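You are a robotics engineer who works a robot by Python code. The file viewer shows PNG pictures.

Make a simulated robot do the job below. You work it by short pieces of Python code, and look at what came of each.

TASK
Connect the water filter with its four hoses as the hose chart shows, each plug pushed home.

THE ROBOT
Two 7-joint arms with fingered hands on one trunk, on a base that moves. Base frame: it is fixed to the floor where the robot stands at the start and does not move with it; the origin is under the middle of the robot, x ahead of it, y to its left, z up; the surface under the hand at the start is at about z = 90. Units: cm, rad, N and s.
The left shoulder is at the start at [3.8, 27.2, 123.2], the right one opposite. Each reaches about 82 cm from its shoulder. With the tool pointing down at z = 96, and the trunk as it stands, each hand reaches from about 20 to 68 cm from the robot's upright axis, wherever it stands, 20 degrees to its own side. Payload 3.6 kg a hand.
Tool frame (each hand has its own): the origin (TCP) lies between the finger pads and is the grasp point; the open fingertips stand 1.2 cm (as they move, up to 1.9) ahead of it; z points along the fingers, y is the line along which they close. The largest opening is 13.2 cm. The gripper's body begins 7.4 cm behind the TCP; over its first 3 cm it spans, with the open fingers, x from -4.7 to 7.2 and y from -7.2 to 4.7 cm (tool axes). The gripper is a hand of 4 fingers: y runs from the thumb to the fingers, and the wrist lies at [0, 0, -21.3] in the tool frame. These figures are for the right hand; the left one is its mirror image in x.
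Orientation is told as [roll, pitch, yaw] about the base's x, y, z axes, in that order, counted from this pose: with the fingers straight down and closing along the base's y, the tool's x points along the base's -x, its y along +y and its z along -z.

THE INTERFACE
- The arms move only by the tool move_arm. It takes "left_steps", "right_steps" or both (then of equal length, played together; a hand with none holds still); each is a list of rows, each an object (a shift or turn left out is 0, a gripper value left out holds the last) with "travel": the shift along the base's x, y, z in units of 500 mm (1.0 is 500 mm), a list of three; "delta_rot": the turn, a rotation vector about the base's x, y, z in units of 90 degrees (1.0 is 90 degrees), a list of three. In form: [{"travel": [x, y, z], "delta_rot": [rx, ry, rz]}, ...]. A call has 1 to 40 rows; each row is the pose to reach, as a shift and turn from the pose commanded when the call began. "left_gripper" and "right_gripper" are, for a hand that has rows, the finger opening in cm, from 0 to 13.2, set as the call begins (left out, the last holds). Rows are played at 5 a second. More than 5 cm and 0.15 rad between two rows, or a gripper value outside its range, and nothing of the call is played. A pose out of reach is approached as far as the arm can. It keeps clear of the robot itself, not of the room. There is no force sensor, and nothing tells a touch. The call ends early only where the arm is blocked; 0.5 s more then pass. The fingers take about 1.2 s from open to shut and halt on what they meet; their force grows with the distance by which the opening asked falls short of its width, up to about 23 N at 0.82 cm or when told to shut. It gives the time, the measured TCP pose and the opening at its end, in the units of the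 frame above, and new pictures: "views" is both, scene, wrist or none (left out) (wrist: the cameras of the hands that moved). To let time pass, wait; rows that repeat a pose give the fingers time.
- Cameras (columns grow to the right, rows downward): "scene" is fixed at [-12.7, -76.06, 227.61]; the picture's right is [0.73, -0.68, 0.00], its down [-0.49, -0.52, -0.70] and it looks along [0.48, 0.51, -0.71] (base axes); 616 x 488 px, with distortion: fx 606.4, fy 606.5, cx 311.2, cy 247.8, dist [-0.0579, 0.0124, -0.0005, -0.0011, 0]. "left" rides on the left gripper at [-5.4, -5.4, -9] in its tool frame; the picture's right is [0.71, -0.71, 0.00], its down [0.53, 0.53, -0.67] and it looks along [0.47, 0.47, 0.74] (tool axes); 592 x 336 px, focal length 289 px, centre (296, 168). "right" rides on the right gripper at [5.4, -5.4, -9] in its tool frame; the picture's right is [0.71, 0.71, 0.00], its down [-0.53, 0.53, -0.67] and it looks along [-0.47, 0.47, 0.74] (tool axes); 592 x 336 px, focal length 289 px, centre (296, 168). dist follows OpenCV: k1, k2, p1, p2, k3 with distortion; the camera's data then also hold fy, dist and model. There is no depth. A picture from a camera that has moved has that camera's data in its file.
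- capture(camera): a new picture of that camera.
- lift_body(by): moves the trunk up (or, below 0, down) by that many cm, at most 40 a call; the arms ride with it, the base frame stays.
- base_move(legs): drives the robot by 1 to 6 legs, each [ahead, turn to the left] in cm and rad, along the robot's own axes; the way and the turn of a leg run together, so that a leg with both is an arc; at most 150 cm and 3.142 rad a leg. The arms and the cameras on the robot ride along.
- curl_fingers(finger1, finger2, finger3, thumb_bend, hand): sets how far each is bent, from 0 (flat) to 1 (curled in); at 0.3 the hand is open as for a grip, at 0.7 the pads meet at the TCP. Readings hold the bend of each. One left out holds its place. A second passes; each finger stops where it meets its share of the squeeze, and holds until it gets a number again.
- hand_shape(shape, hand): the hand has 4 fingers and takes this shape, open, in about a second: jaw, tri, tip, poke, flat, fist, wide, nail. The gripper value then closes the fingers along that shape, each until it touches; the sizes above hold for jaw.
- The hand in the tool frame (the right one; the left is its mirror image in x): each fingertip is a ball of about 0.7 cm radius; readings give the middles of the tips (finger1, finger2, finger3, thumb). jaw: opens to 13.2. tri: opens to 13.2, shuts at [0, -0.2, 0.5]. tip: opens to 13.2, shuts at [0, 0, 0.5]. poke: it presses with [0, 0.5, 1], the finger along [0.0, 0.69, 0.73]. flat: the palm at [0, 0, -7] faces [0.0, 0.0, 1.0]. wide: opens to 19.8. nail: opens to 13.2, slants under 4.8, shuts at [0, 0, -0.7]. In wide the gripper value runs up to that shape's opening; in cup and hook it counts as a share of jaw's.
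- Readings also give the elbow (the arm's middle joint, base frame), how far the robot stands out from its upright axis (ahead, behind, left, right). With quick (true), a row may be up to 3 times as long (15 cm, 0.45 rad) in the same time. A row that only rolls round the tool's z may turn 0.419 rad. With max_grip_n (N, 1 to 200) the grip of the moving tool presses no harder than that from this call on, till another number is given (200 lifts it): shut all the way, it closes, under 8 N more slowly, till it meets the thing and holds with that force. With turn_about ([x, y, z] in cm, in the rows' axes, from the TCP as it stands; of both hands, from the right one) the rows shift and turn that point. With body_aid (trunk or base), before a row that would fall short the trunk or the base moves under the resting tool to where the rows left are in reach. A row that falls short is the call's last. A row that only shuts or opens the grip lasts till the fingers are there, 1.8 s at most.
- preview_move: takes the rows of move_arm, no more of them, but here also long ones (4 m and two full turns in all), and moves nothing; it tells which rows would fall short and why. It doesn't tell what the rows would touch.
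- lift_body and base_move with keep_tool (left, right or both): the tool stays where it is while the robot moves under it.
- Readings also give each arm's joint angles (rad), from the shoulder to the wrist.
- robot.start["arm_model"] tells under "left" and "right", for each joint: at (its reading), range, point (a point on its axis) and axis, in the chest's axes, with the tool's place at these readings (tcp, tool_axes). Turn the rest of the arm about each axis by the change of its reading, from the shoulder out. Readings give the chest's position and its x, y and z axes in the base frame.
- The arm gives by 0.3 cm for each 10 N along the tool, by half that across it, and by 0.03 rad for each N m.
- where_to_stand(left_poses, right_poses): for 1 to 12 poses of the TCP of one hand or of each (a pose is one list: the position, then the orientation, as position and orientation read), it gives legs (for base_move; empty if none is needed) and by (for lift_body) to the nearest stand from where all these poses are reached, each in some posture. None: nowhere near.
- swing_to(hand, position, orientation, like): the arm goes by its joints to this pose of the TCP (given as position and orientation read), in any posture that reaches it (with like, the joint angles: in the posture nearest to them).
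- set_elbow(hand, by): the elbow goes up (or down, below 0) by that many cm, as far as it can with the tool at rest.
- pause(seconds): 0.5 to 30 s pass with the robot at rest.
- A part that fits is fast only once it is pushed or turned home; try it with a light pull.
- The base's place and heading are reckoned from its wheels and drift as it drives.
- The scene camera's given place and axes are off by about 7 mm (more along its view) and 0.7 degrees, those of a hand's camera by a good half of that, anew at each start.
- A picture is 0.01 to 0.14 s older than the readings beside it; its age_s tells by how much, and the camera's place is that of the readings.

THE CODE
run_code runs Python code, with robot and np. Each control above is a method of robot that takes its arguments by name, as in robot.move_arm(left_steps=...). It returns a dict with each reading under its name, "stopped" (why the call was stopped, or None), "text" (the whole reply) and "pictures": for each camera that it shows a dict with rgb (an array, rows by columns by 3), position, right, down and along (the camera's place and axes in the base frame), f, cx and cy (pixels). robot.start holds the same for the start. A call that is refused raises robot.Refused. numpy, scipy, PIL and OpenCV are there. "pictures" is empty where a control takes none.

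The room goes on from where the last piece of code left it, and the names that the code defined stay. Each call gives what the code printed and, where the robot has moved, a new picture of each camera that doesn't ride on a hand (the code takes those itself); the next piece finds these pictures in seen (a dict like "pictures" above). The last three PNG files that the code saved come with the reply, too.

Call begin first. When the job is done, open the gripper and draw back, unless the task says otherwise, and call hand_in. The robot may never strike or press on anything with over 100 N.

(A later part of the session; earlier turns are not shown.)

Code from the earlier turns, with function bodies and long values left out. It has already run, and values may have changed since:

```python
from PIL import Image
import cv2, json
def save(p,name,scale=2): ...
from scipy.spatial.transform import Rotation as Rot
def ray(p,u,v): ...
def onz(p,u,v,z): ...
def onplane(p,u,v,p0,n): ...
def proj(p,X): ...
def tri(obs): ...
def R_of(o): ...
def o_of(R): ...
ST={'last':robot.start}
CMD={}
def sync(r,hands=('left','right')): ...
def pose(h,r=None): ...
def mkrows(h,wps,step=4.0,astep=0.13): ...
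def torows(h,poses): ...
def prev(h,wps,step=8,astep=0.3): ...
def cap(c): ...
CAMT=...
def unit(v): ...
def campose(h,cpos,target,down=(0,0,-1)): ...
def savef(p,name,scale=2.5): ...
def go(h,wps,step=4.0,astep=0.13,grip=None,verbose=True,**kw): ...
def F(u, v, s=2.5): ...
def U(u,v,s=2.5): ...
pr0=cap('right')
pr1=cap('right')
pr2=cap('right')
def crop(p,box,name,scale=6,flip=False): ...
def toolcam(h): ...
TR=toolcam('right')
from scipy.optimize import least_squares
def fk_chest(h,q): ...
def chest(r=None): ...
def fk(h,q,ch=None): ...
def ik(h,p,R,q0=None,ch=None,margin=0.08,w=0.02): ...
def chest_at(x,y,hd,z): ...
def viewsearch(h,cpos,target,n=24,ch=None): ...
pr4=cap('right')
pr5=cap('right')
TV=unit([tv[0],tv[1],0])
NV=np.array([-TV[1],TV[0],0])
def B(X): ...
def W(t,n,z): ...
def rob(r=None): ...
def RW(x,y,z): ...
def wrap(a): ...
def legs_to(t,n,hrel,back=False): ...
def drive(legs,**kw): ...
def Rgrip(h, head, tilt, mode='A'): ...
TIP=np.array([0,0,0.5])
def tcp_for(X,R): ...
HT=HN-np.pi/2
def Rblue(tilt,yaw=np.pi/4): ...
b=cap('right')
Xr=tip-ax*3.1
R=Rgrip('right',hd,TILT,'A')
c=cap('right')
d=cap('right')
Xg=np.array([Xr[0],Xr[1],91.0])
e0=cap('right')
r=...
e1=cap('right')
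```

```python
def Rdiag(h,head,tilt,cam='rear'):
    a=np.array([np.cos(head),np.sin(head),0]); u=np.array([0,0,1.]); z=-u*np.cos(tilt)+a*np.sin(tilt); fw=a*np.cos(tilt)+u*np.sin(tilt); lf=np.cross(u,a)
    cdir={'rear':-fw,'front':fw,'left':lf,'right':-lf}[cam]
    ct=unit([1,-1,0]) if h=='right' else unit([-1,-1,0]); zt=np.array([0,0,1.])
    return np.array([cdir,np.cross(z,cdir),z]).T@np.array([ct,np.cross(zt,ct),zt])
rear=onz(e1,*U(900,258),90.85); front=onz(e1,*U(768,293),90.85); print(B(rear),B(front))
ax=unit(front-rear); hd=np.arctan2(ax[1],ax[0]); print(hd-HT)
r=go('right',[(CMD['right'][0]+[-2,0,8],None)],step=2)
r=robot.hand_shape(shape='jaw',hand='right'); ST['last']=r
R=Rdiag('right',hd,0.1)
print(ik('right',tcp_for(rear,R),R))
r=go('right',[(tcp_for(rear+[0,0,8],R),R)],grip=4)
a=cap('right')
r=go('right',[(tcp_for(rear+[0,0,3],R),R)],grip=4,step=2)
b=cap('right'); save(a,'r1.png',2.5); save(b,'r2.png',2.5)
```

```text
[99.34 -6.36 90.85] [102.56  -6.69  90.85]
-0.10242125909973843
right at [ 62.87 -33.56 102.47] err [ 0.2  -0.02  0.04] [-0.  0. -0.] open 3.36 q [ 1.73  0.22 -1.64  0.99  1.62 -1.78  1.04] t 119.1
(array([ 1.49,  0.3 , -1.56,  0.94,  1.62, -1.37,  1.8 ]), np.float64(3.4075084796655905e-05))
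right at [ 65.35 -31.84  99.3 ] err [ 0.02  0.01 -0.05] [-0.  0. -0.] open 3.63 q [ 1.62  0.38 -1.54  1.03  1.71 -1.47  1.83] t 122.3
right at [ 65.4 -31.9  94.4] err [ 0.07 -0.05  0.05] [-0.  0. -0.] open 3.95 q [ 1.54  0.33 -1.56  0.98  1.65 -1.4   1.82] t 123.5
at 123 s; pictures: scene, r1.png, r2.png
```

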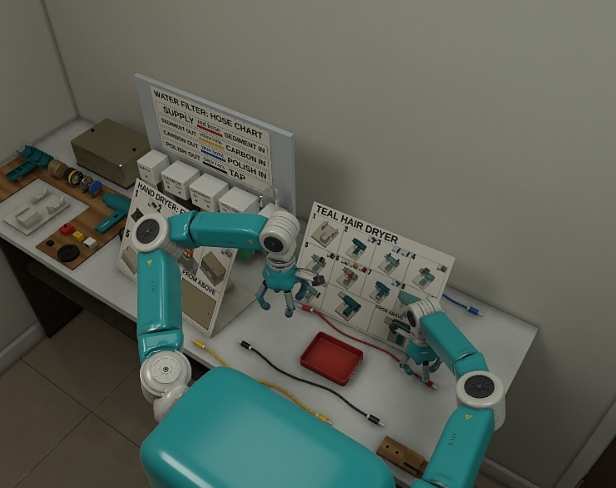

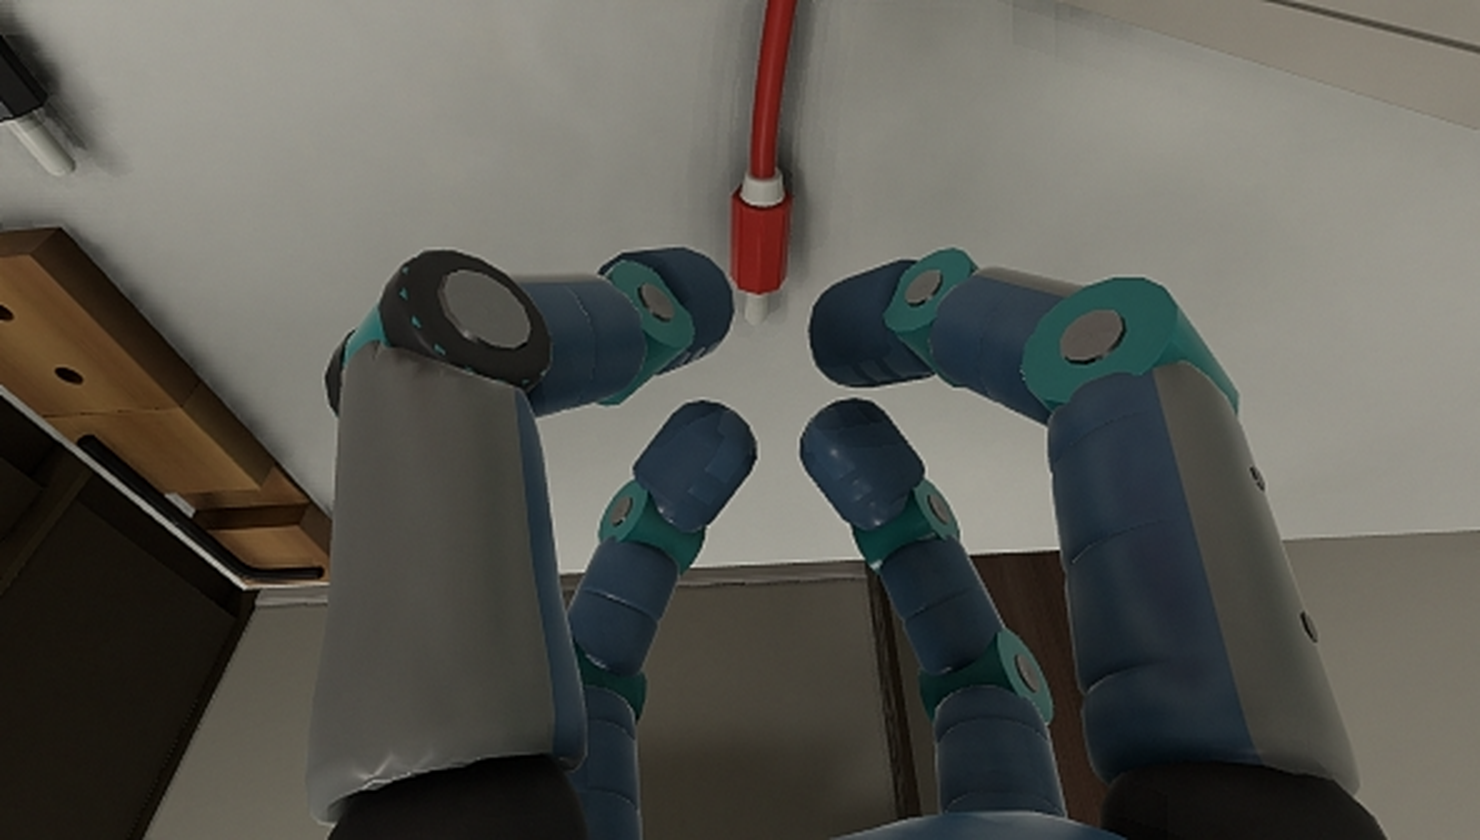

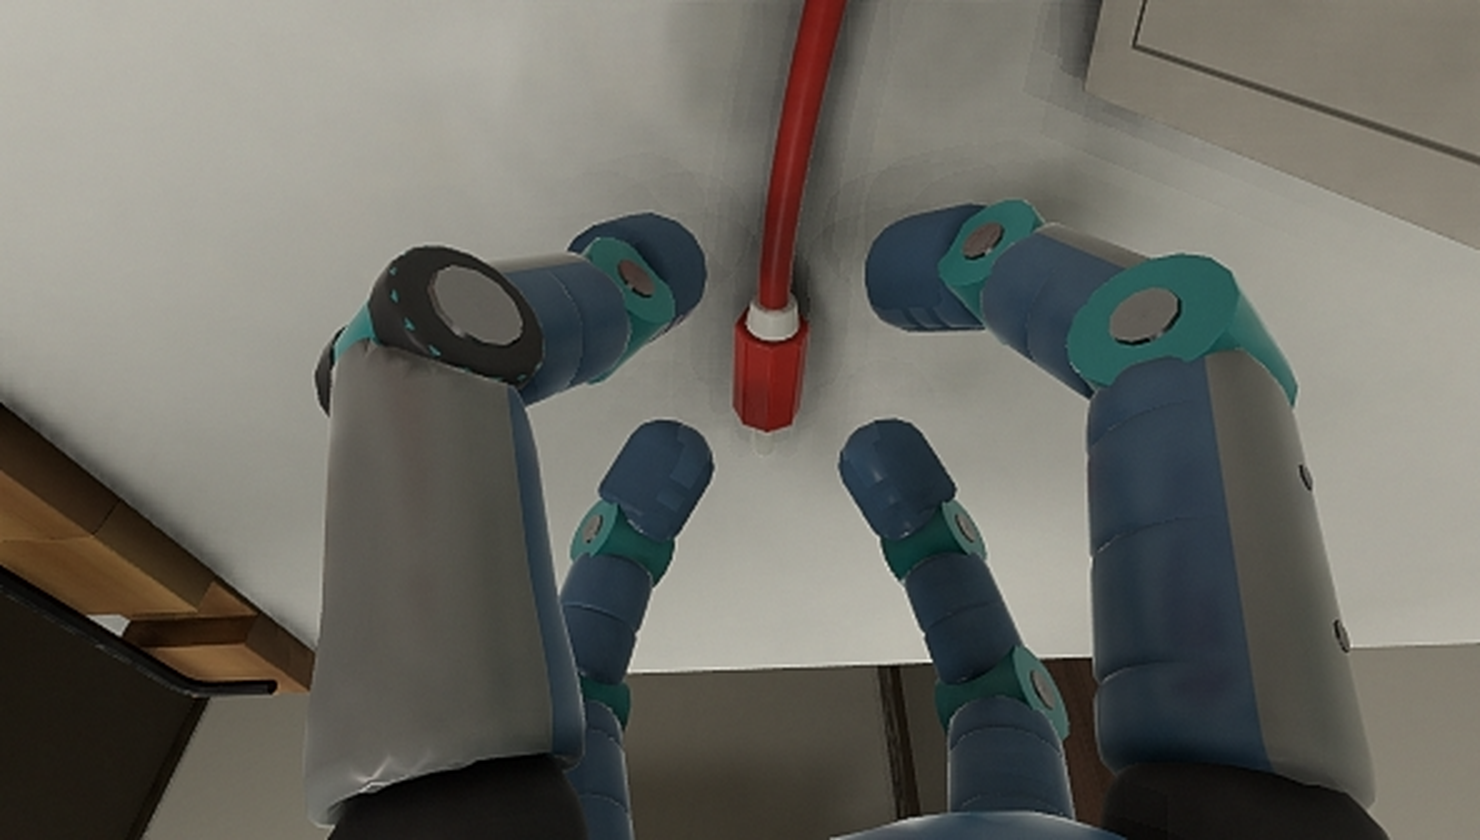

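```python
Xg=np.array([rear[0],rear[1],91.08])
r=go('right',[(tcp_for(Xg,R),R)],grip=3.2,step=1)
a=cap('right')
r=go('right',[(tcp_for(Xg,R),R)],grip=0); r=robot.pause(seconds=0.7); ST['last']=r
print(r['right_fingertips'],r['right_bend'],r['right_opening'])
b=cap('right')
r=go('right',[(tcp_for(Xg+[0,0,3],R),R)],step=0.8); print(r['right_fingertips'],r['right_bend'],r['right_opening'])
c=cap('right')
for p_,n in ((a,'r1.png'),(b,'r2.png'),(c,'r3.png')): crop(p_,(216,70,416,230),n,5)
```

```text
right at [ 65.31 -31.88  91.51] err [-0.02 -0.03 -0.07] [-0.  0. -0.] open 3.08 q [ 1.49  0.29 -1.57  0.94  1.62 -1.37  1.81] t 124.5
right at [ 65.3  -31.79  91.52] err [-0.03  0.06 -0.06] [-0.  0. -0.] open 0.45 q [ 1.49  0.3  -1.57  0.94  1.62 -1.37  1.81] t 126.1
[[0.96, -0.01, 0.62], [-0.05, 0.42, -0.03], [-0.34, -0.01, -0.14], [-0.01, -0.9, 0.77]] [0.67, 0.73, 0.74, 0.7] 0.36
right at [ 65.41 -31.84  94.51] err [ 0.08  0.01 -0.07] [-0.  0. -0.] open 0.29 q [ 1.53  0.33 -1.54  0.98  1.64 -1.42  1.82] t 128.3
[[0.96, -0.01, 0.62], [-0.05, 0.42, -0.03], [-0.29, 0.02, -0.08], [-0.01, -0.9, 0.77]] [0.67, 0.73, 0.74, 0.7] 0.29
at 128 s; pictures: scene, r1.png, r2.png, r3.png
```

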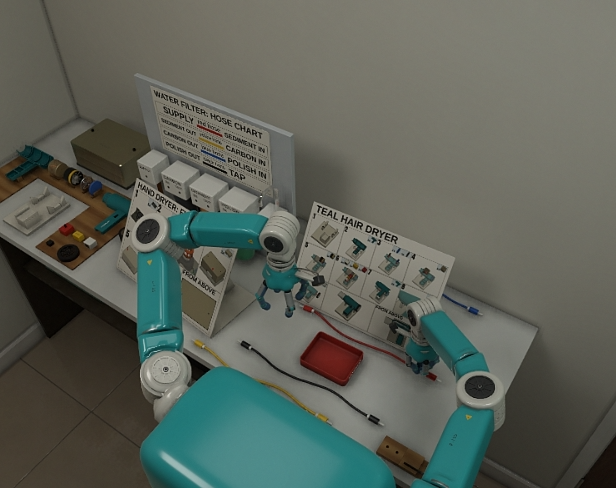

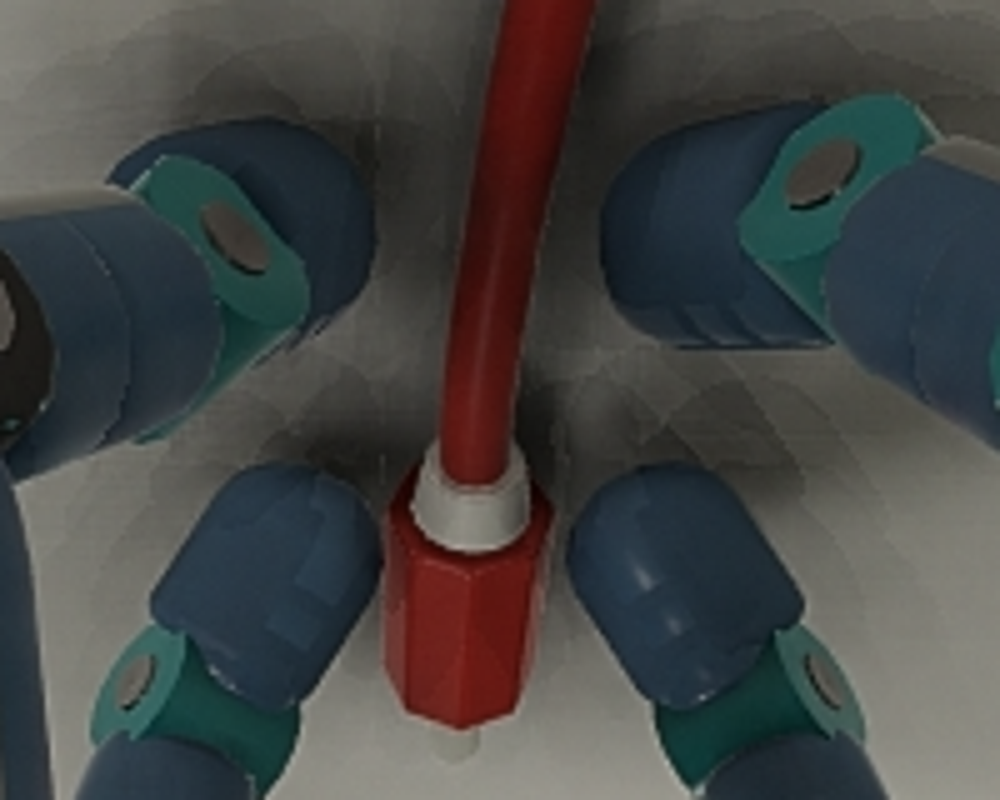

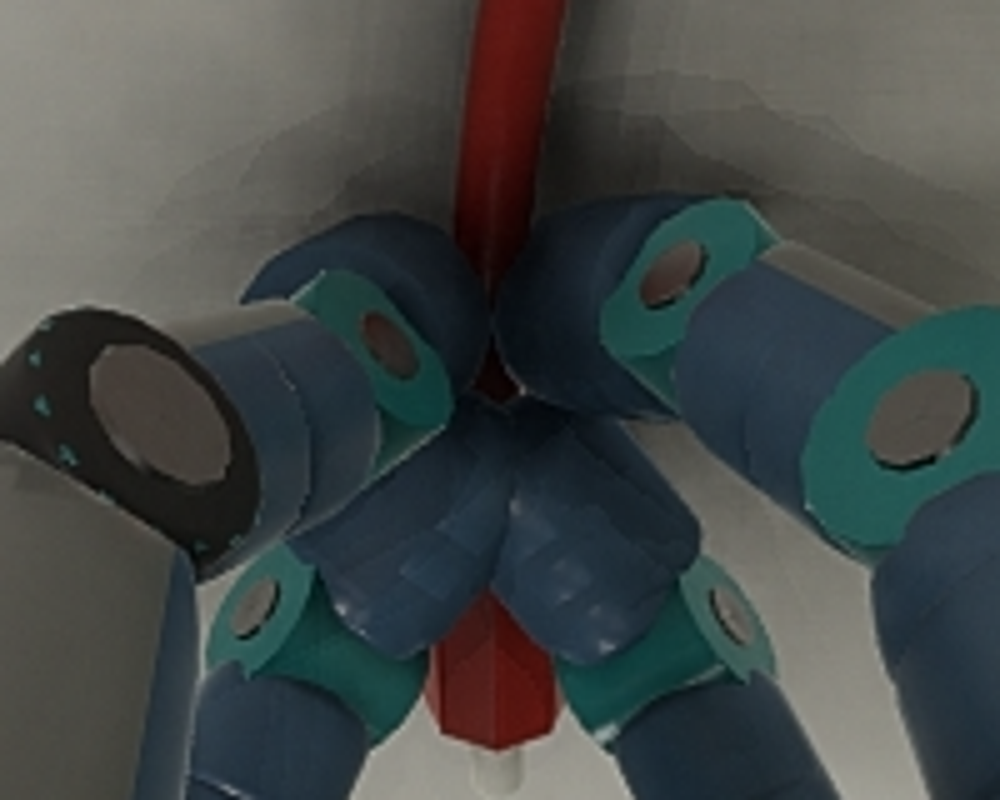

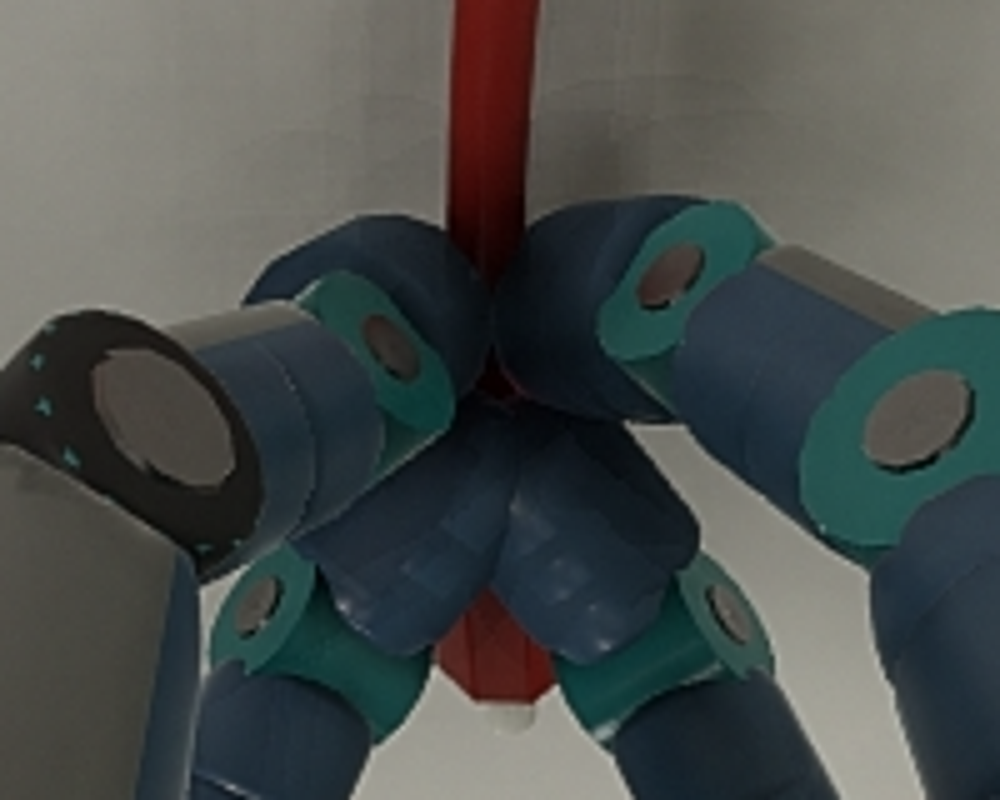

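```python
r=go('right',[(tcp_for(Xg+[0,0,0.2],R),R)],step=0.8)
r=go('right',[(None,None)],grip=4)
r=go('right',[(tcp_for(Xg+[0,0,3],R),R)],step=1.5)
a=cap('right'); crop(a,(216,70,416,230),'r1.png',5)
print(r['right_fingertips'])
```

```text
right at [ 65.36 -31.86  91.72] err [ 0.03 -0.01 -0.06] [-0.  0. -0.] open 0.28 q [ 1.5   0.3  -1.58  0.94  1.64 -1.36  1.8 ] t 129.6
right at [ 65.36 -31.86  91.75] err [ 0.03 -0.01 -0.03] [-0.  0. -0.] open 4.16 q [ 1.5   0.3  -1.58  0.94  1.64 -1.36  1.8 ] t 130.8
right at [ 65.29 -31.89  94.55] err [-0.04 -0.04 -0.03] [-0.01 -0.   -0.  ] open 4.07 q [ 1.54  0.33 -1.56  0.98  1.66 -1.41  1.82] t 131.6
[[2.72, 0.03, 0.46], [-0.05, 2.59, 0.57], [-2.68, 0.0, 0.48], [-0.01, -2.72, 0.51]]
at 132 s; pictures: scene, r1.png
```

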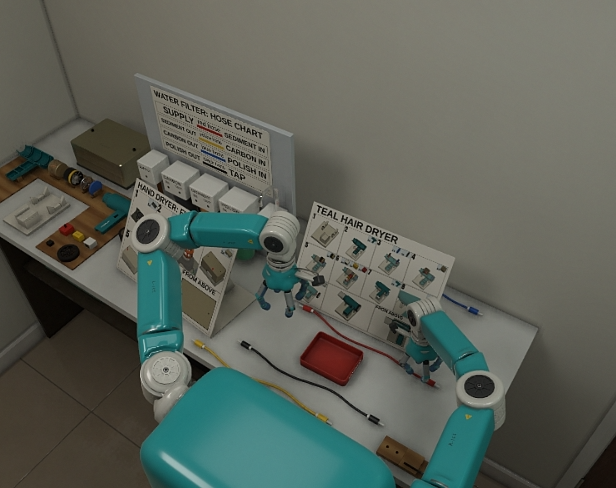

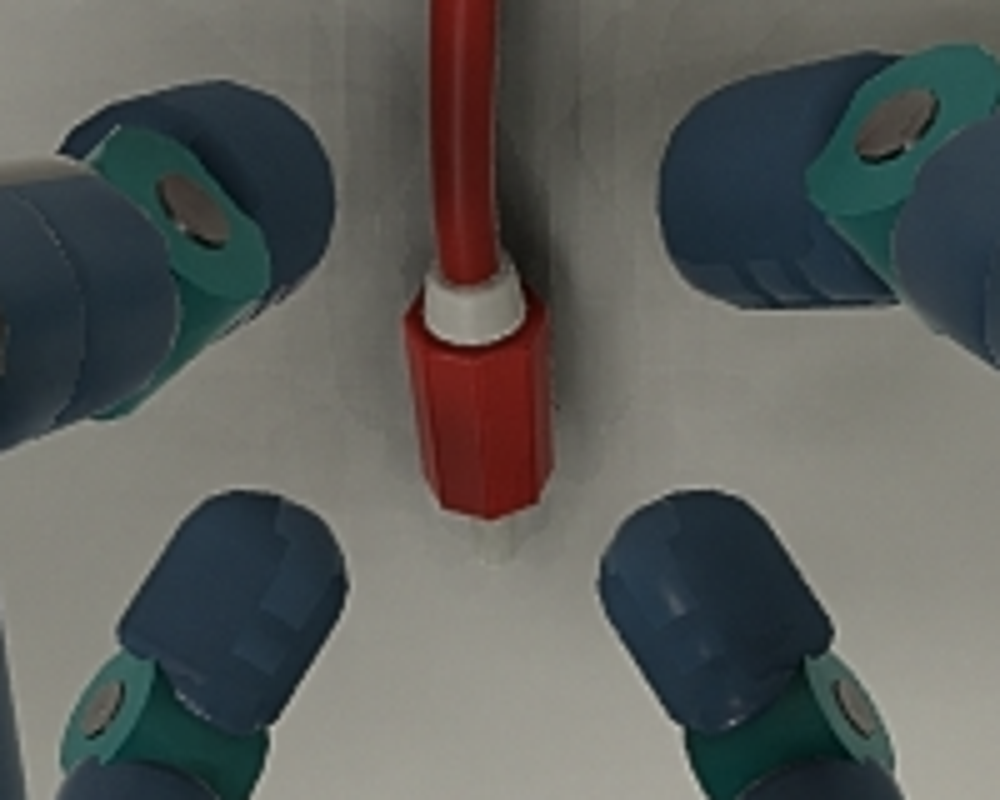

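```python
def capx(h):
    p=dict(robot.capture(camera=h)['pictures'][h])
    c,M=CAMT[h]; Rc=np.array([p['right'],p['down'],p['along']]).T
    p['hand']=h; p['tool']=pose(h); return p
r=go('right',[(tcp_for(Xg+[-6,0,20],R),R)],grip=13)
r=robot.hand_shape(shape='wide',hand='right'); ST['last']=r
views=[]
tgt=W(80,6,102)
cands=[(W(80,-25,122),tgt),(W(96,-22,120),tgt),(W(100,-26,112),tgt),(W(84,-30,112),W(84,6,104)),(W(72,-22,124),W(80,3,96))]
plan=[]
for cp,tg in cands:
    o=viewsearch('right',cp,tg,n=12)
    print(B(cp),[(round(a,2),round(q[6],1),round(B(p)[2]),round(B(p-21*R_[:,2])[0])) for a,p,R_,q in o])
```

```text
right at [ 59.28 -31.77 111.57] err [-0.05  0.08 -0.01] [-0.01 -0.   -0.  ] open 13.03 q [ 1.78  0.52 -1.41  1.33  1.81 -1.64  2.04] t 133.0
[ 80. -25. 122.] [(np.float64(1.27), np.float64(1.8), 115, 92), (np.float64(1.31), np.float64(2.4), 116, 94), (np.float64(1.41), np.float64(1.1), 115, 87), (np.float64(1.52), np.float64(2.9), 116, 92), (np.float64(1.68), np.float64(0.6), 115, 80), (np.float64(1.83), np.float64(2.9), 116, 87), (np.float64(2.03), np.float64(0.1), 115, 73)]
[ 96. -22. 120.] [(np.float64(1.62), np.float64(0.9), 114, 110), (np.float64(1.65), np.float64(1.6), 114, 110), (np.float64(1.72), np.float64(0.6), 114, 106), (np.float64(1.81), np.float64(1.8), 114, 106), (np.float64(1.92), np.float64(0.3), 114, 101), (np.float64(2.05), np.float64(1.9), 115, 101), (np.float64(2.2), np.float64(0.1), 114, 94), (np.float64(2.35), np.float64(0.7), 114, 95), (np.float64(2.52), np.float64(-0.0), 114, 89), (np.float64(2.69), np.float64(0.7), 114, 89), (np.float64(2.87), np.float64(-0.2), 114, 86), (np.float64(3.05), np.float64(1.2), 114, 86)]
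[100. -26. 112.] [(np.float64(1.84), np.float64(0.5), 109, 114), (np.float64(1.89), np.float64(1.3), 109, 113), (np.float64(1.89), np.float64(0.5), 109, 111), (np.float64(2.03), np.float64(1.3), 109, 109), (np.float64(2.04), np.float64(0.5), 109, 106), (np.float64(2.25), np.float64(1.3), 109, 104), (np.float64(2.26), np.float64(0.5), 109, 100), (np.float64(2.52), np.float64(1.2), 109, 98), (np.float64(2.53), np.float64(0.5), 109, 95), (np.float64(2.82), np.float64(1.1), 109, 93), (np.float64(2.83), np.float64(0.4), 109, 91), (np.float64(3.14), np.float64(1.3), 109, 90)]
[ 84. -30. 112.] [(np.float64(1.5), np.float64(2.1), 109, 96), (np.float64(1.55), np.float64(1.6), 109, 91), (np.float64(1.59), np.float64(2.5), 109, 98), (np.float64(1.73), np.float64(1.2), 109, 84), (np.float64(1.8), np.float64(2.9), 110, 96), (np.float64(2.01), np.float64(0.7), 109, 77), (np.float64(2.34), np.float64(0.3), 109, 72)]
[ 72. -22. 124.] [(np.float64(0.93), np.float64(2.0), 115, 84), (np.float64(1.06), np.float64(1.2), 115, 80), (np.float64(1.07), np.float64(2.8), 115, 84), (np.float64(1.38), np.float64(2.9), 116, 81)]
at 134 s; pictures: scene
```

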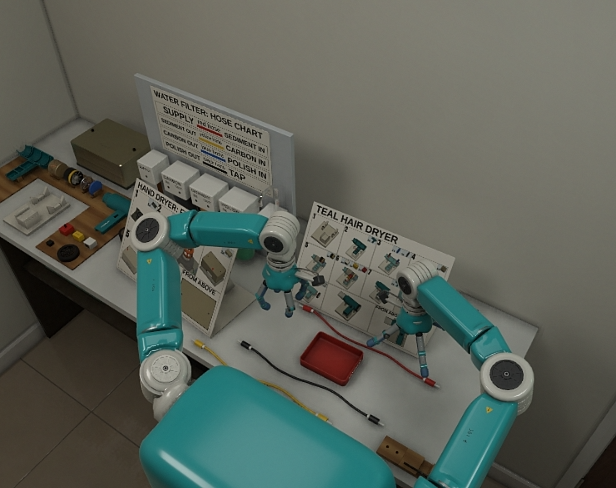

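```python
r=go('left',[(W(52,-32,130),None)])
def pick(cp,tg,idx):
    o=viewsearch('right',cp,tg,n=12); return o[min(idx,len(o)-1)]
seq=[]
for ci,idxs in [(4,(0,2,1)),(0,(0,1,2,4,6)),(3,(3,1,0)),(2,(0,3)),(1,(0,3))]:
    o=viewsearch('right',*cands[ci],n=12)
    for i in idxs: seq.append(o[i])
CAL={'right':[],'left':[]}
for a_,p,R_,q in seq:
    rr=robot.preview_move(right_steps=torows('right',mkrows('right',[(p,R_)],8,0.3)))
    if 'every row' not in rr['text']: print('skip',B(p)); continue
    r=go('right',[(p,R_)],verbose=False); r=robot.pause(seconds=0.5); ST['last']=r
    CAL['right'].append(capx('right'))
print(len(CAL['right']),r['clock'])
def sheet(ps,name,cols=3,scale=1):
    ims=[np.asarray(p['rgb']) for p in ps]
    while len(ims)%cols: ims.append(np.zeros_like(ims[0]))
    im=Image.fromarray(np.vstack([np.hstack(ims[i:i+cols]) for i in range(0,len(ims),cols)]).astype(np.uint8))
    im.resize((int(im.width*scale),int(im.height*scale))).save(name)
sheet(CAL['right'],'sheet.png',3,0.8)
```

```text
left at [ 29.59   8.44 129.99] err [-0.06  0.02 -0.01] [ 0.  0. -0.] open 6.01 q [ 1.91  1.78 -1.16  2.   -0.91  2.02 -1.36] t 135.7
skip [ 80.16 -15.24 115.36]
14 166.8
at 167 s; pictures: scene, sheet.png
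```

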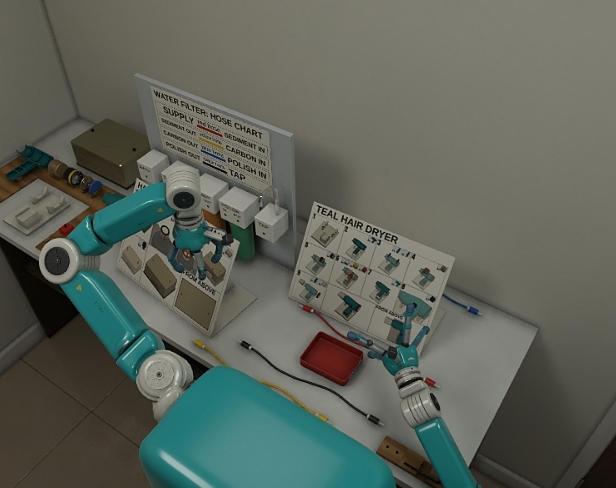

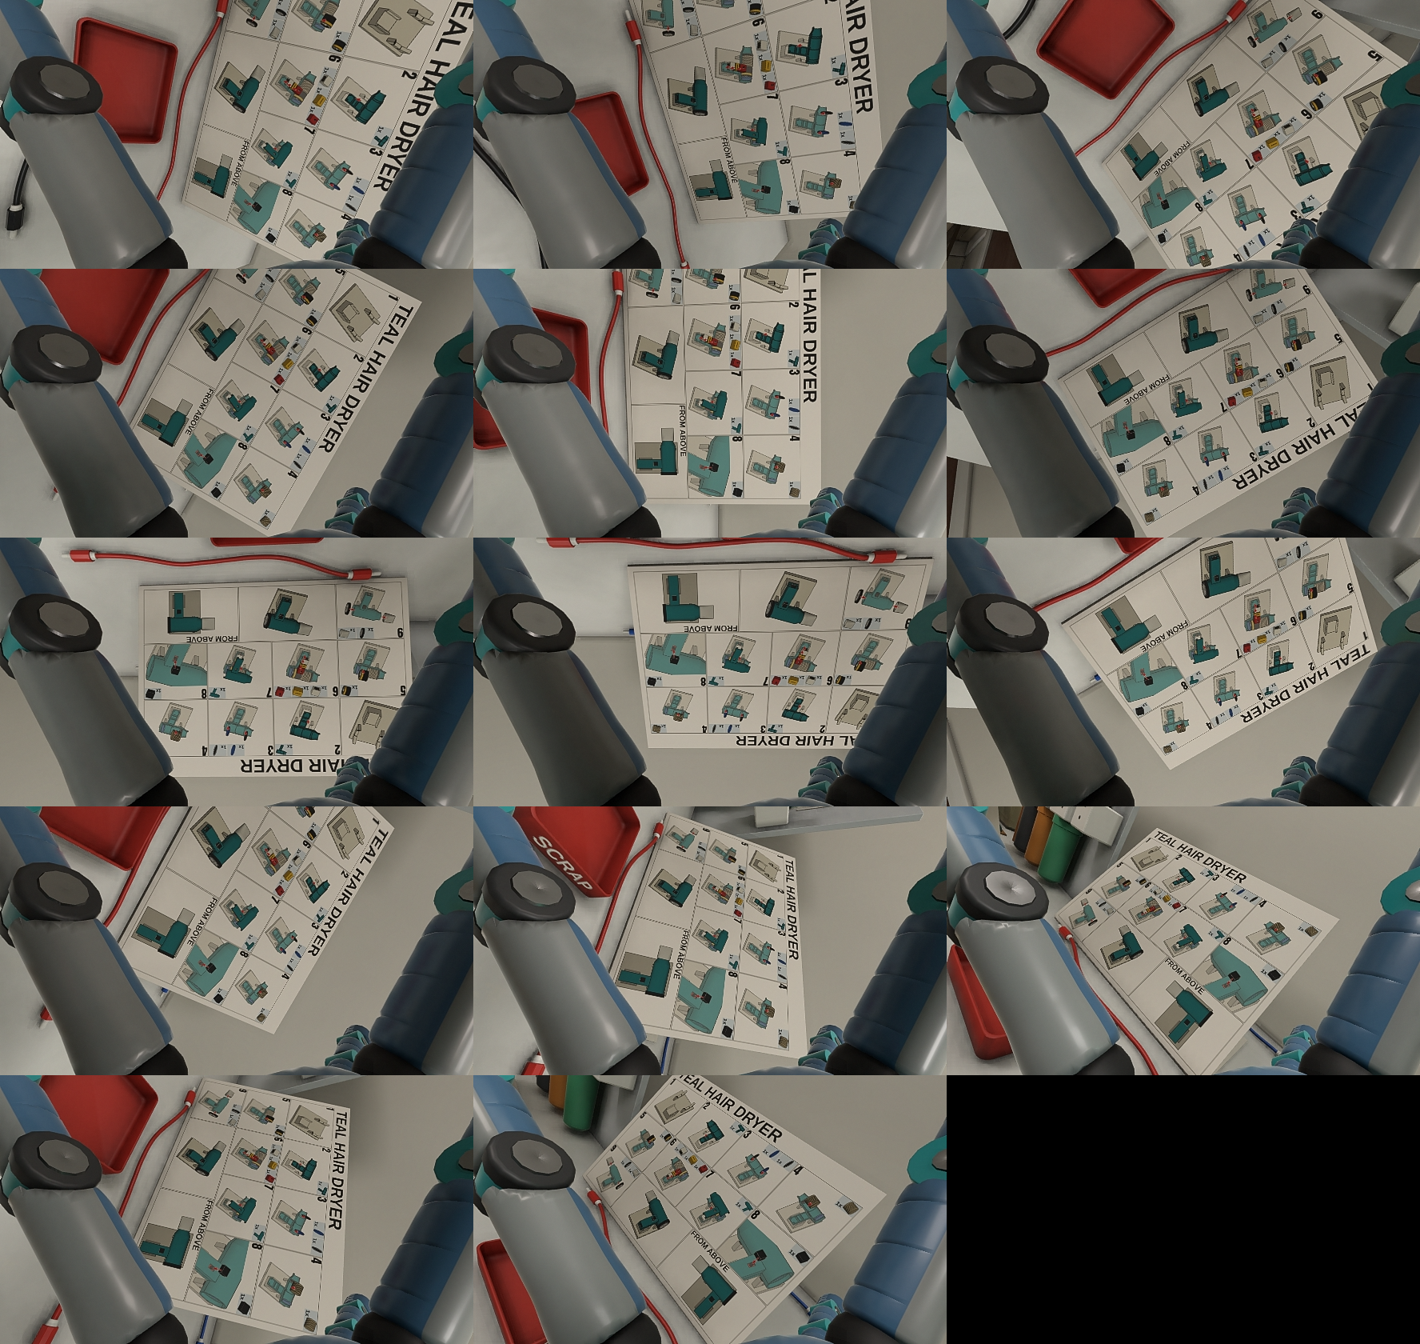

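```python
sift=cv2.SIFT_create(nfeatures=2500)
def feats(p):
    g=cv2.cvtColor(np.asarray(p['rgb']).astype(np.uint8),cv2.COLOR_RGB2GRAY); g=cv2.resize(g,None,fx=2,fy=2,interpolation=cv2.INTER_CUBIC)
    k,d=sift.detectAndCompute(g,None); return (np.array([x.pt for x in k])-0.25+0.5)/2-0.5,d
def camR(p): return Rot.from_matrix(np.array([p['right'],p['down'],p['along']]).T).as_matrix()
def calib(ps,p0,n0,fitf=False):
    FT=[feats(p) for p in ps]; bf=cv2.BFMatcher(); prs=[]; rng=np.random.default_rng(0)
    for i in range(len(ps)):
        for j in range(i+1,len(ps)):
            m=[a for a,b in bf.knnMatch(FT[i][1],FT[j][1],k=2) if a.distance<0.75*b.distance]
            A=np.array([FT[i][0][a.queryIdx] for a in m]);Bq=np.array([FT[j][0][a.trainIdx] for a in m])
            if len(m)<20: continue
            k=np.linalg.norm(A-Bq,axis=1)>2; A,Bq=A[k],Bq[k]
            if len(A)<20: continue
            H,inl=cv2.findHomography(A,Bq,cv2.RANSAC,0.8)
            if H is None or inl.sum()<20: continue
            A,Bq=A[inl[:,0]>0],Bq[inl[:,0]>0]; s=rng.permutation(len(A))[:30]; prs.append((i,j,A[s],Bq[s]))
    N=len(ps); Rs_=[camR(p) for p in ps]; e1=unit(np.cross(n0,[0,0,1.])); e2=np.cross(n0,e1)
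    def cams(x):
        out=[]
        for i,p in enumerate(ps):
            d=x[12+6*i:18+6*i]
            out.append((p['position']+Rs_[i]@x[:3]+d[:3],Rot.from_rotvec(d[3:]).as_matrix()@Rs_[i]@Rot.from_rotvec(x[3:6]).as_matrix()))
        return out
    def f(x):
        C=cams(x); n=unit(n0+x[6]*e1+x[7]*e2); pp=p0+n0*x[8]; ff=ps[0]['f']*(1+x[9]); c=np.array([ps[0]['cx']+x[10],ps[0]['cy']+x[11]]); res=[]
        for i,j,A,Bq in prs:
            d=np.c_[(A-c)/ff,np.ones(len(A))]@C[i][1].T; X=C[i][0]+d*(((pp-C[i][0])@n)/(d@n))[:,None]
            Y=(X-C[j][0])@C[j][1]; res.append(((Y[:,:2]/Y[:,2:]*ff+c)-Bq).ravel()/0.5)
        D=x[12:].reshape(N,6)
        return np.r_[np.concatenate(res),(D[:,:3]/0.05).ravel(),(D[:,3:]/0.002).ravel(),x[:3]/0.5,x[3:6]/0.01,x[9]/(0.02 if fitf else 1e-5),x[10:12]/(2 if fitf else 1e-3)]
    s=least_squares(f,np.zeros(12+6*N),x_scale='jac',max_nfev=30)
    cov=np.linalg.inv(s.jac.T@s.jac); print(len(prs),'pairs rms',np.sqrt(np.mean(s.fun[:-6*N-9]**2))*0.5)
    print('t',np.round(s.x[:3],3),'+-',np.round(np.sqrt(np.diag(cov))[:3],3),'r',np.round(s.x[3:6],4),'+-',np.round(np.sqrt(np.diag(cov))[3:6],4),'f,c',np.round(s.x[9:12],4))
    print('pose noise',np.round(s.x[12:].reshape(N,6).std(0),4))
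    return s.x
n0=unit(-NV*np.cos(0.5236)+np.array([0,0,1])*np.sin(0.5236))
xr=calib(CAL['right'],W(80,7.5,103),n0); xr2=calib(CAL['right'],W(80,7.5,103),n0,True)
```

```text
91 pairs rms 0.22310284529010008
t [-0.65 -0.16  0.19] +- [0.03 0.03 0.2 ] r [-0.01  0.    0.  ] +- [0. 0. 0.] f,c [-0. -0. -0.]
pose noise [0.05 0.06 0.04 0.   0.   0.  ]
91 pairs rms 0.22227313270048818
t [-0.69 -0.23  0.23] +- [0.04 0.04 0.21] r [-0.01  0.    0.  ] +- [0. 0. 0.] f,c [-0.   -0.37 -0.77]
pose noise [0.05 0.06 0.03 0.   0.   0.  ]
at 167 s; pictures: none, as the robot has not moved
```

```python
np.set_printoptions(precision=3,suppress=True,linewidth=170)
print(xr[:6])
COR={'right':xr[:6].copy(),'left':np.zeros(6)}
def fix(p,h):
    if p.get('fixed'): return p
    q=dict(p); Rc=camR(p); x=COR[h]; R2=Rc@Rot.from_rotvec(x[3:]).as_matrix()
    q.update(position=np.array(p['position'])+Rc@x[:3],right=R2[:,0],down=R2[:,1],along=R2[:,2],fixed=True,raw=p); return q
def cap(c):
    p=robot.capture(camera=c)['pictures'][c]
    if c=='scene': return p
    p=dict(p); p['tool']=pose(c); return fix(p,c)
TRf=fix(TR,'right')
for X in ([0,-2.72,0.51],[2.72,0,0.46],[-2.68,0,0.48],[0,2.59,0.57]): print(proj(TRf,X))
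print('obs (260.2,108.4) (369.2,109.2) (266.6,186.0) (354.0,186.0)')
def C5(u,v,box=(216,70),s=5): return ((u+.5)/s-.5+box[0],(v+.5)/s-.5+box[1])
af=fix(a,'right')
for n,(u,v) in dict(tip=(493,556),collar_end=(473,268)).items(): print(n,B(onz(af,*C5(u,v),90.85)))
print('grip centre was',B(Xg))
for n,a_,b_,c_ in [('tip',(451,27),(741,261),(821,75)),('bodyfront',(523,68),(786,285),(849,96)),('bodyrear',(630,129),(858,321),(888,123)),('collarend',(652,145),(876,333),(899,132))]:
    X,e=tri([(fix(pr0,'right'),*U(*a_)),(fix(pr1,'right'),*U(*b_)),(fix(pr2,'right'),*U(*c_))]); print(n,B(X),e)
for n,obs in dict(tap=[(pr4,*F(882,432)),(pr5,*F(913,434))],pout=[(pr4,*F(849,344)),(pr5,*F(832,360))],TL=[(pr4,*F(738,110)),(pr5,*F(632,147))],TR=[(pr4,*F(666,262)),(pr5,*F(737,270))],footFR=[(pr4,*F(322,637)),(pr5,*F(283,772))],footBR=[(pr4,*F(657,709)),(pr5,*F(692,767))]).items():
    X,e=tri([(fix(p_,'right'),u,v) for p_,u,v in obs]); print(n,B(X),e)
```

```text
[-0.648 -0.164  0.193 -0.008  0.002  0.001]
[260.76  113.358]
[364.978 114.042]
[268.09  185.924]
[349.311 183.468]
obs (260.2,108.4) (369.2,109.2) (266.6,186.0) (354.0,186.0)
tip [105.029  -6.328  90.85 ]
collar_end [100.325  -6.277  90.85 ]
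grip centre was [99.337 -6.355 91.08 ]
tip [ 87.259 -29.547  90.567] [0.088 0.1   0.076]
bodyfront [ 85.639 -29.546  90.561] [0.116 0.055 0.063]
bodyrear [ 83.051 -29.556  90.412] [0.097 0.097 0.118]
collarend [ 82.441 -29.598  90.693] [0.109 0.094 0.131]
tap [ 45.598  -0.018 109.863] [0.084 0.084]
pout [ 36.655  -0.129 109.961] [0.06 0.06]
TL [  5.89   -7.035 116.206] [0.057 0.057]
TR [ 46.688 -11.22  116.309] [0.228 0.228]
footFR [ 44.667 -26.16   89.798] [0.107 0.107]
footBR [46.965 -7.054 89.966] [0.036 0.036]
at 167 s; pictures: none, as the robot has not moved
```

```python
tip=onz(af,*C5(493,556),90.8); rear=onz(af,*C5(473,268),90.8); ax=unit(tip-rear); hd=np.arctan2(ax[1],ax[0]); print(hd-HT)
r=robot.hand_shape(shape='jaw',hand='right'); ST['last']=r
R=Rdiag('right',hd,0.0)
r=go('right',[(W(100,-14,114),None),(tcp_for(W(101,-9,106),R),R)],grip=4.2)
Xg=rear+ax*0.5; Xg[2]=90.85
r=go('right',[(tcp_for(Xg+[0,0,2.5],R),R)],step=2.5)
r=go('right',[(tcp_for(Xg,R),R)],step=0.7)
a=cap('right')
r=go('right',[(tcp_for(Xg,R),R)],grip=0); r=robot.pause(seconds=0.7); ST['last']=r
print(r['right_fingertips'],r['right_bend'],r['right_opening'])
b=cap('right')
r=go('right',[(tcp_for(Xg+[0,0,3],R),R)],step=0.8); print(r['right_fingertips'],r['right_bend'],r['right_opening'])
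c=cap('right')
for p_,n in ((a,'r1.png'),(b,'r2.png'),(c,'r3.png')): crop(p_,(216,70,416,230),n,5)
```

```text
-0.010910613906760291
right at [ 63.02 -34.21 106.55] err [-0.113 -0.093  0.05 ] [-0.002  0.005 -0.003] open 4.13 q [ 1.593  0.583 -1.325  1.325  1.672 -1.559  1.847] t 171.5
right at [ 65.71 -33.32  93.95] err [-0.039  0.053  0.1  ] [-0.001  0.004 -0.003] open 4.13 q [ 1.435  0.431 -1.422  1.093  1.56  -1.377  1.723] t 173.2
right at [ 65.75 -33.37  91.31] err [ 0.001  0.003 -0.04 ] [-0.002  0.002 -0.004] open 4.13 q [ 1.396  0.403 -1.433  1.054  1.532 -1.342  1.707] t 174.5
right at [ 65.76 -33.31  91.59] err [0.011 0.063 0.24 ] [ 0.002 -0.002 -0.002] open 0.84 q [ 1.398  0.405 -1.431  1.058  1.534 -1.342  1.709] t 176.2
[[0.9, 0.05, 0.59], [-0.03, 1.47, 0.39], [-1.57, -0.03, 0.49], [-0.02, -0.91, 0.53]] [0.68, 0.66, 0.65, 0.69] 0.85
right at [ 65.85 -33.25  94.26] err [ 0.101  0.123 -0.09 ] [-0.003 -0.001 -0.004] open 0.85 q [ 1.44   0.435 -1.428  1.094  1.567 -1.375  1.723] t 178.0
[[0.9, 0.05, 0.59], [-0.03, 1.47, 0.39], [-1.57, -0.03, 0.49], [-0.02, -0.91, 0.53]] [0.68, 0.66, 0.65, 0.69] 0.85
at 178 s; pictures: scene, r1.png, r2.png, r3.png
```

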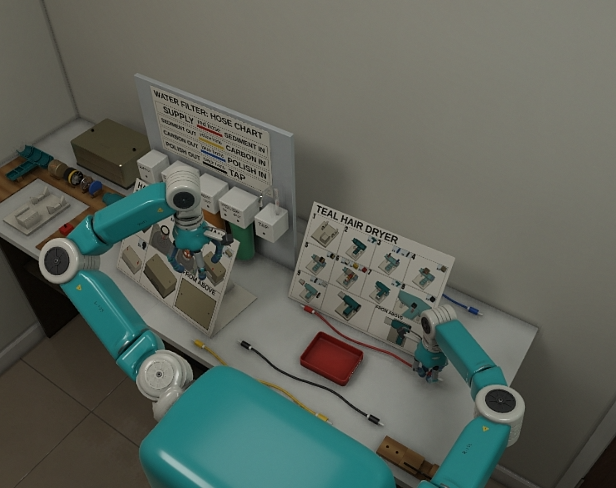

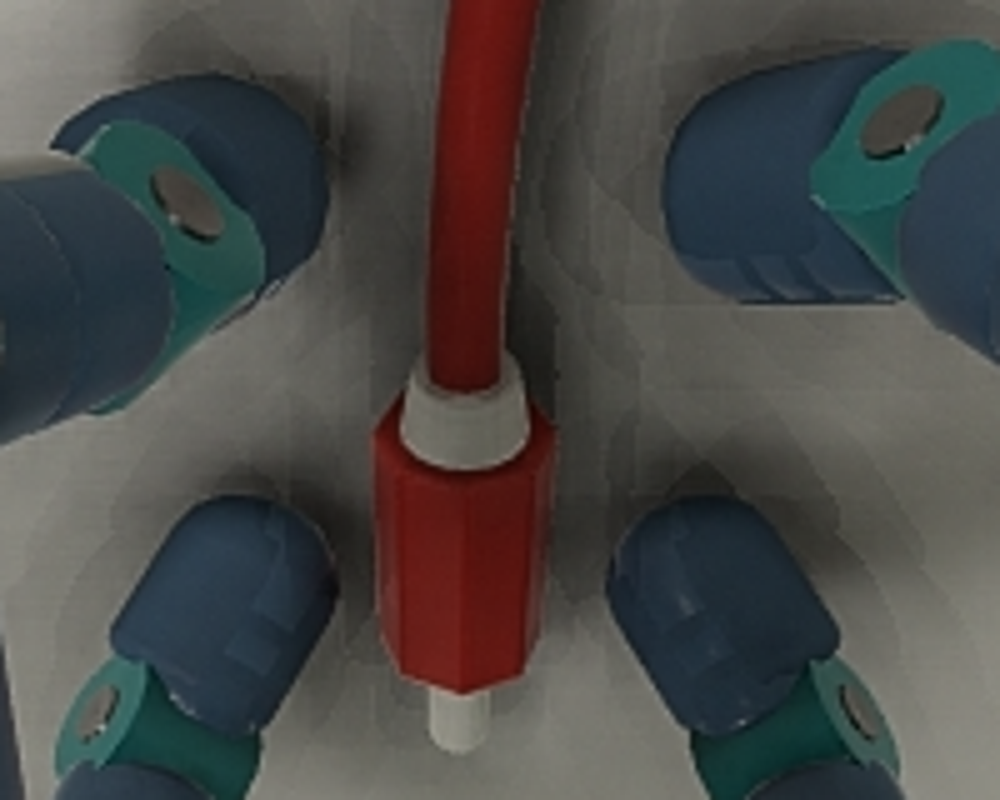

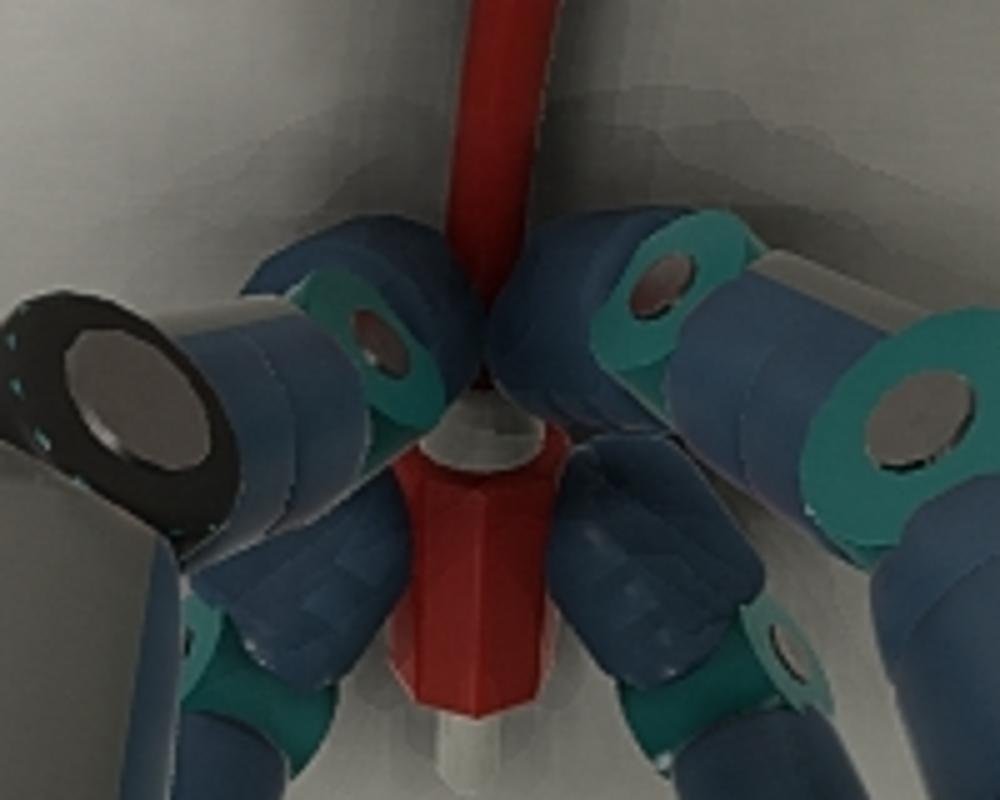

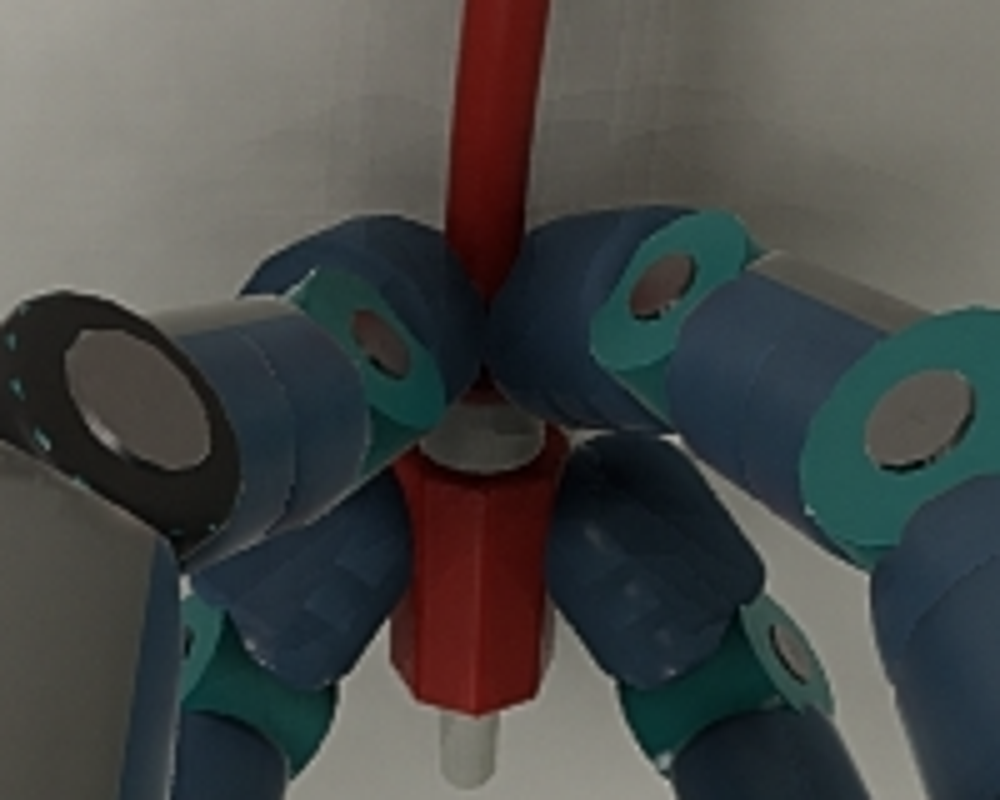

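```python
r=go('right',[(tcp_for(W(100,-9,103),R),R),(tcp_for(W(100,-14,115),R),R)],step=1.5); print(r['right_fingertips'])
c=cap('right'); crop(c,(216,70,416,230),'r3.png',5); crop(cap('scene'),(280,230,520,440),'s.png',5)
o=viewsearch('left',W(62,-42,118),W(82,-10,103),n=12)
for a_,p,R_,q in o[:5]: print(round(a_,2),B(p),R_[:,2],q)
```

```text
right at [ 58.11 -34.16 115.48] err [ 0.074  0.113 -0.02 ] [-0.003 -0.001 -0.002] open 0.84 q [ 1.737  0.667 -1.25   1.496  1.81  -1.677  1.997] t 181.7
[[0.9, 0.05, 0.59], [-0.03, 1.47, 0.39], [-1.57, -0.03, 0.49], [-0.02, -0.91, 0.53]]
at 182 s; pictures: scene, r3.png, s.png
```

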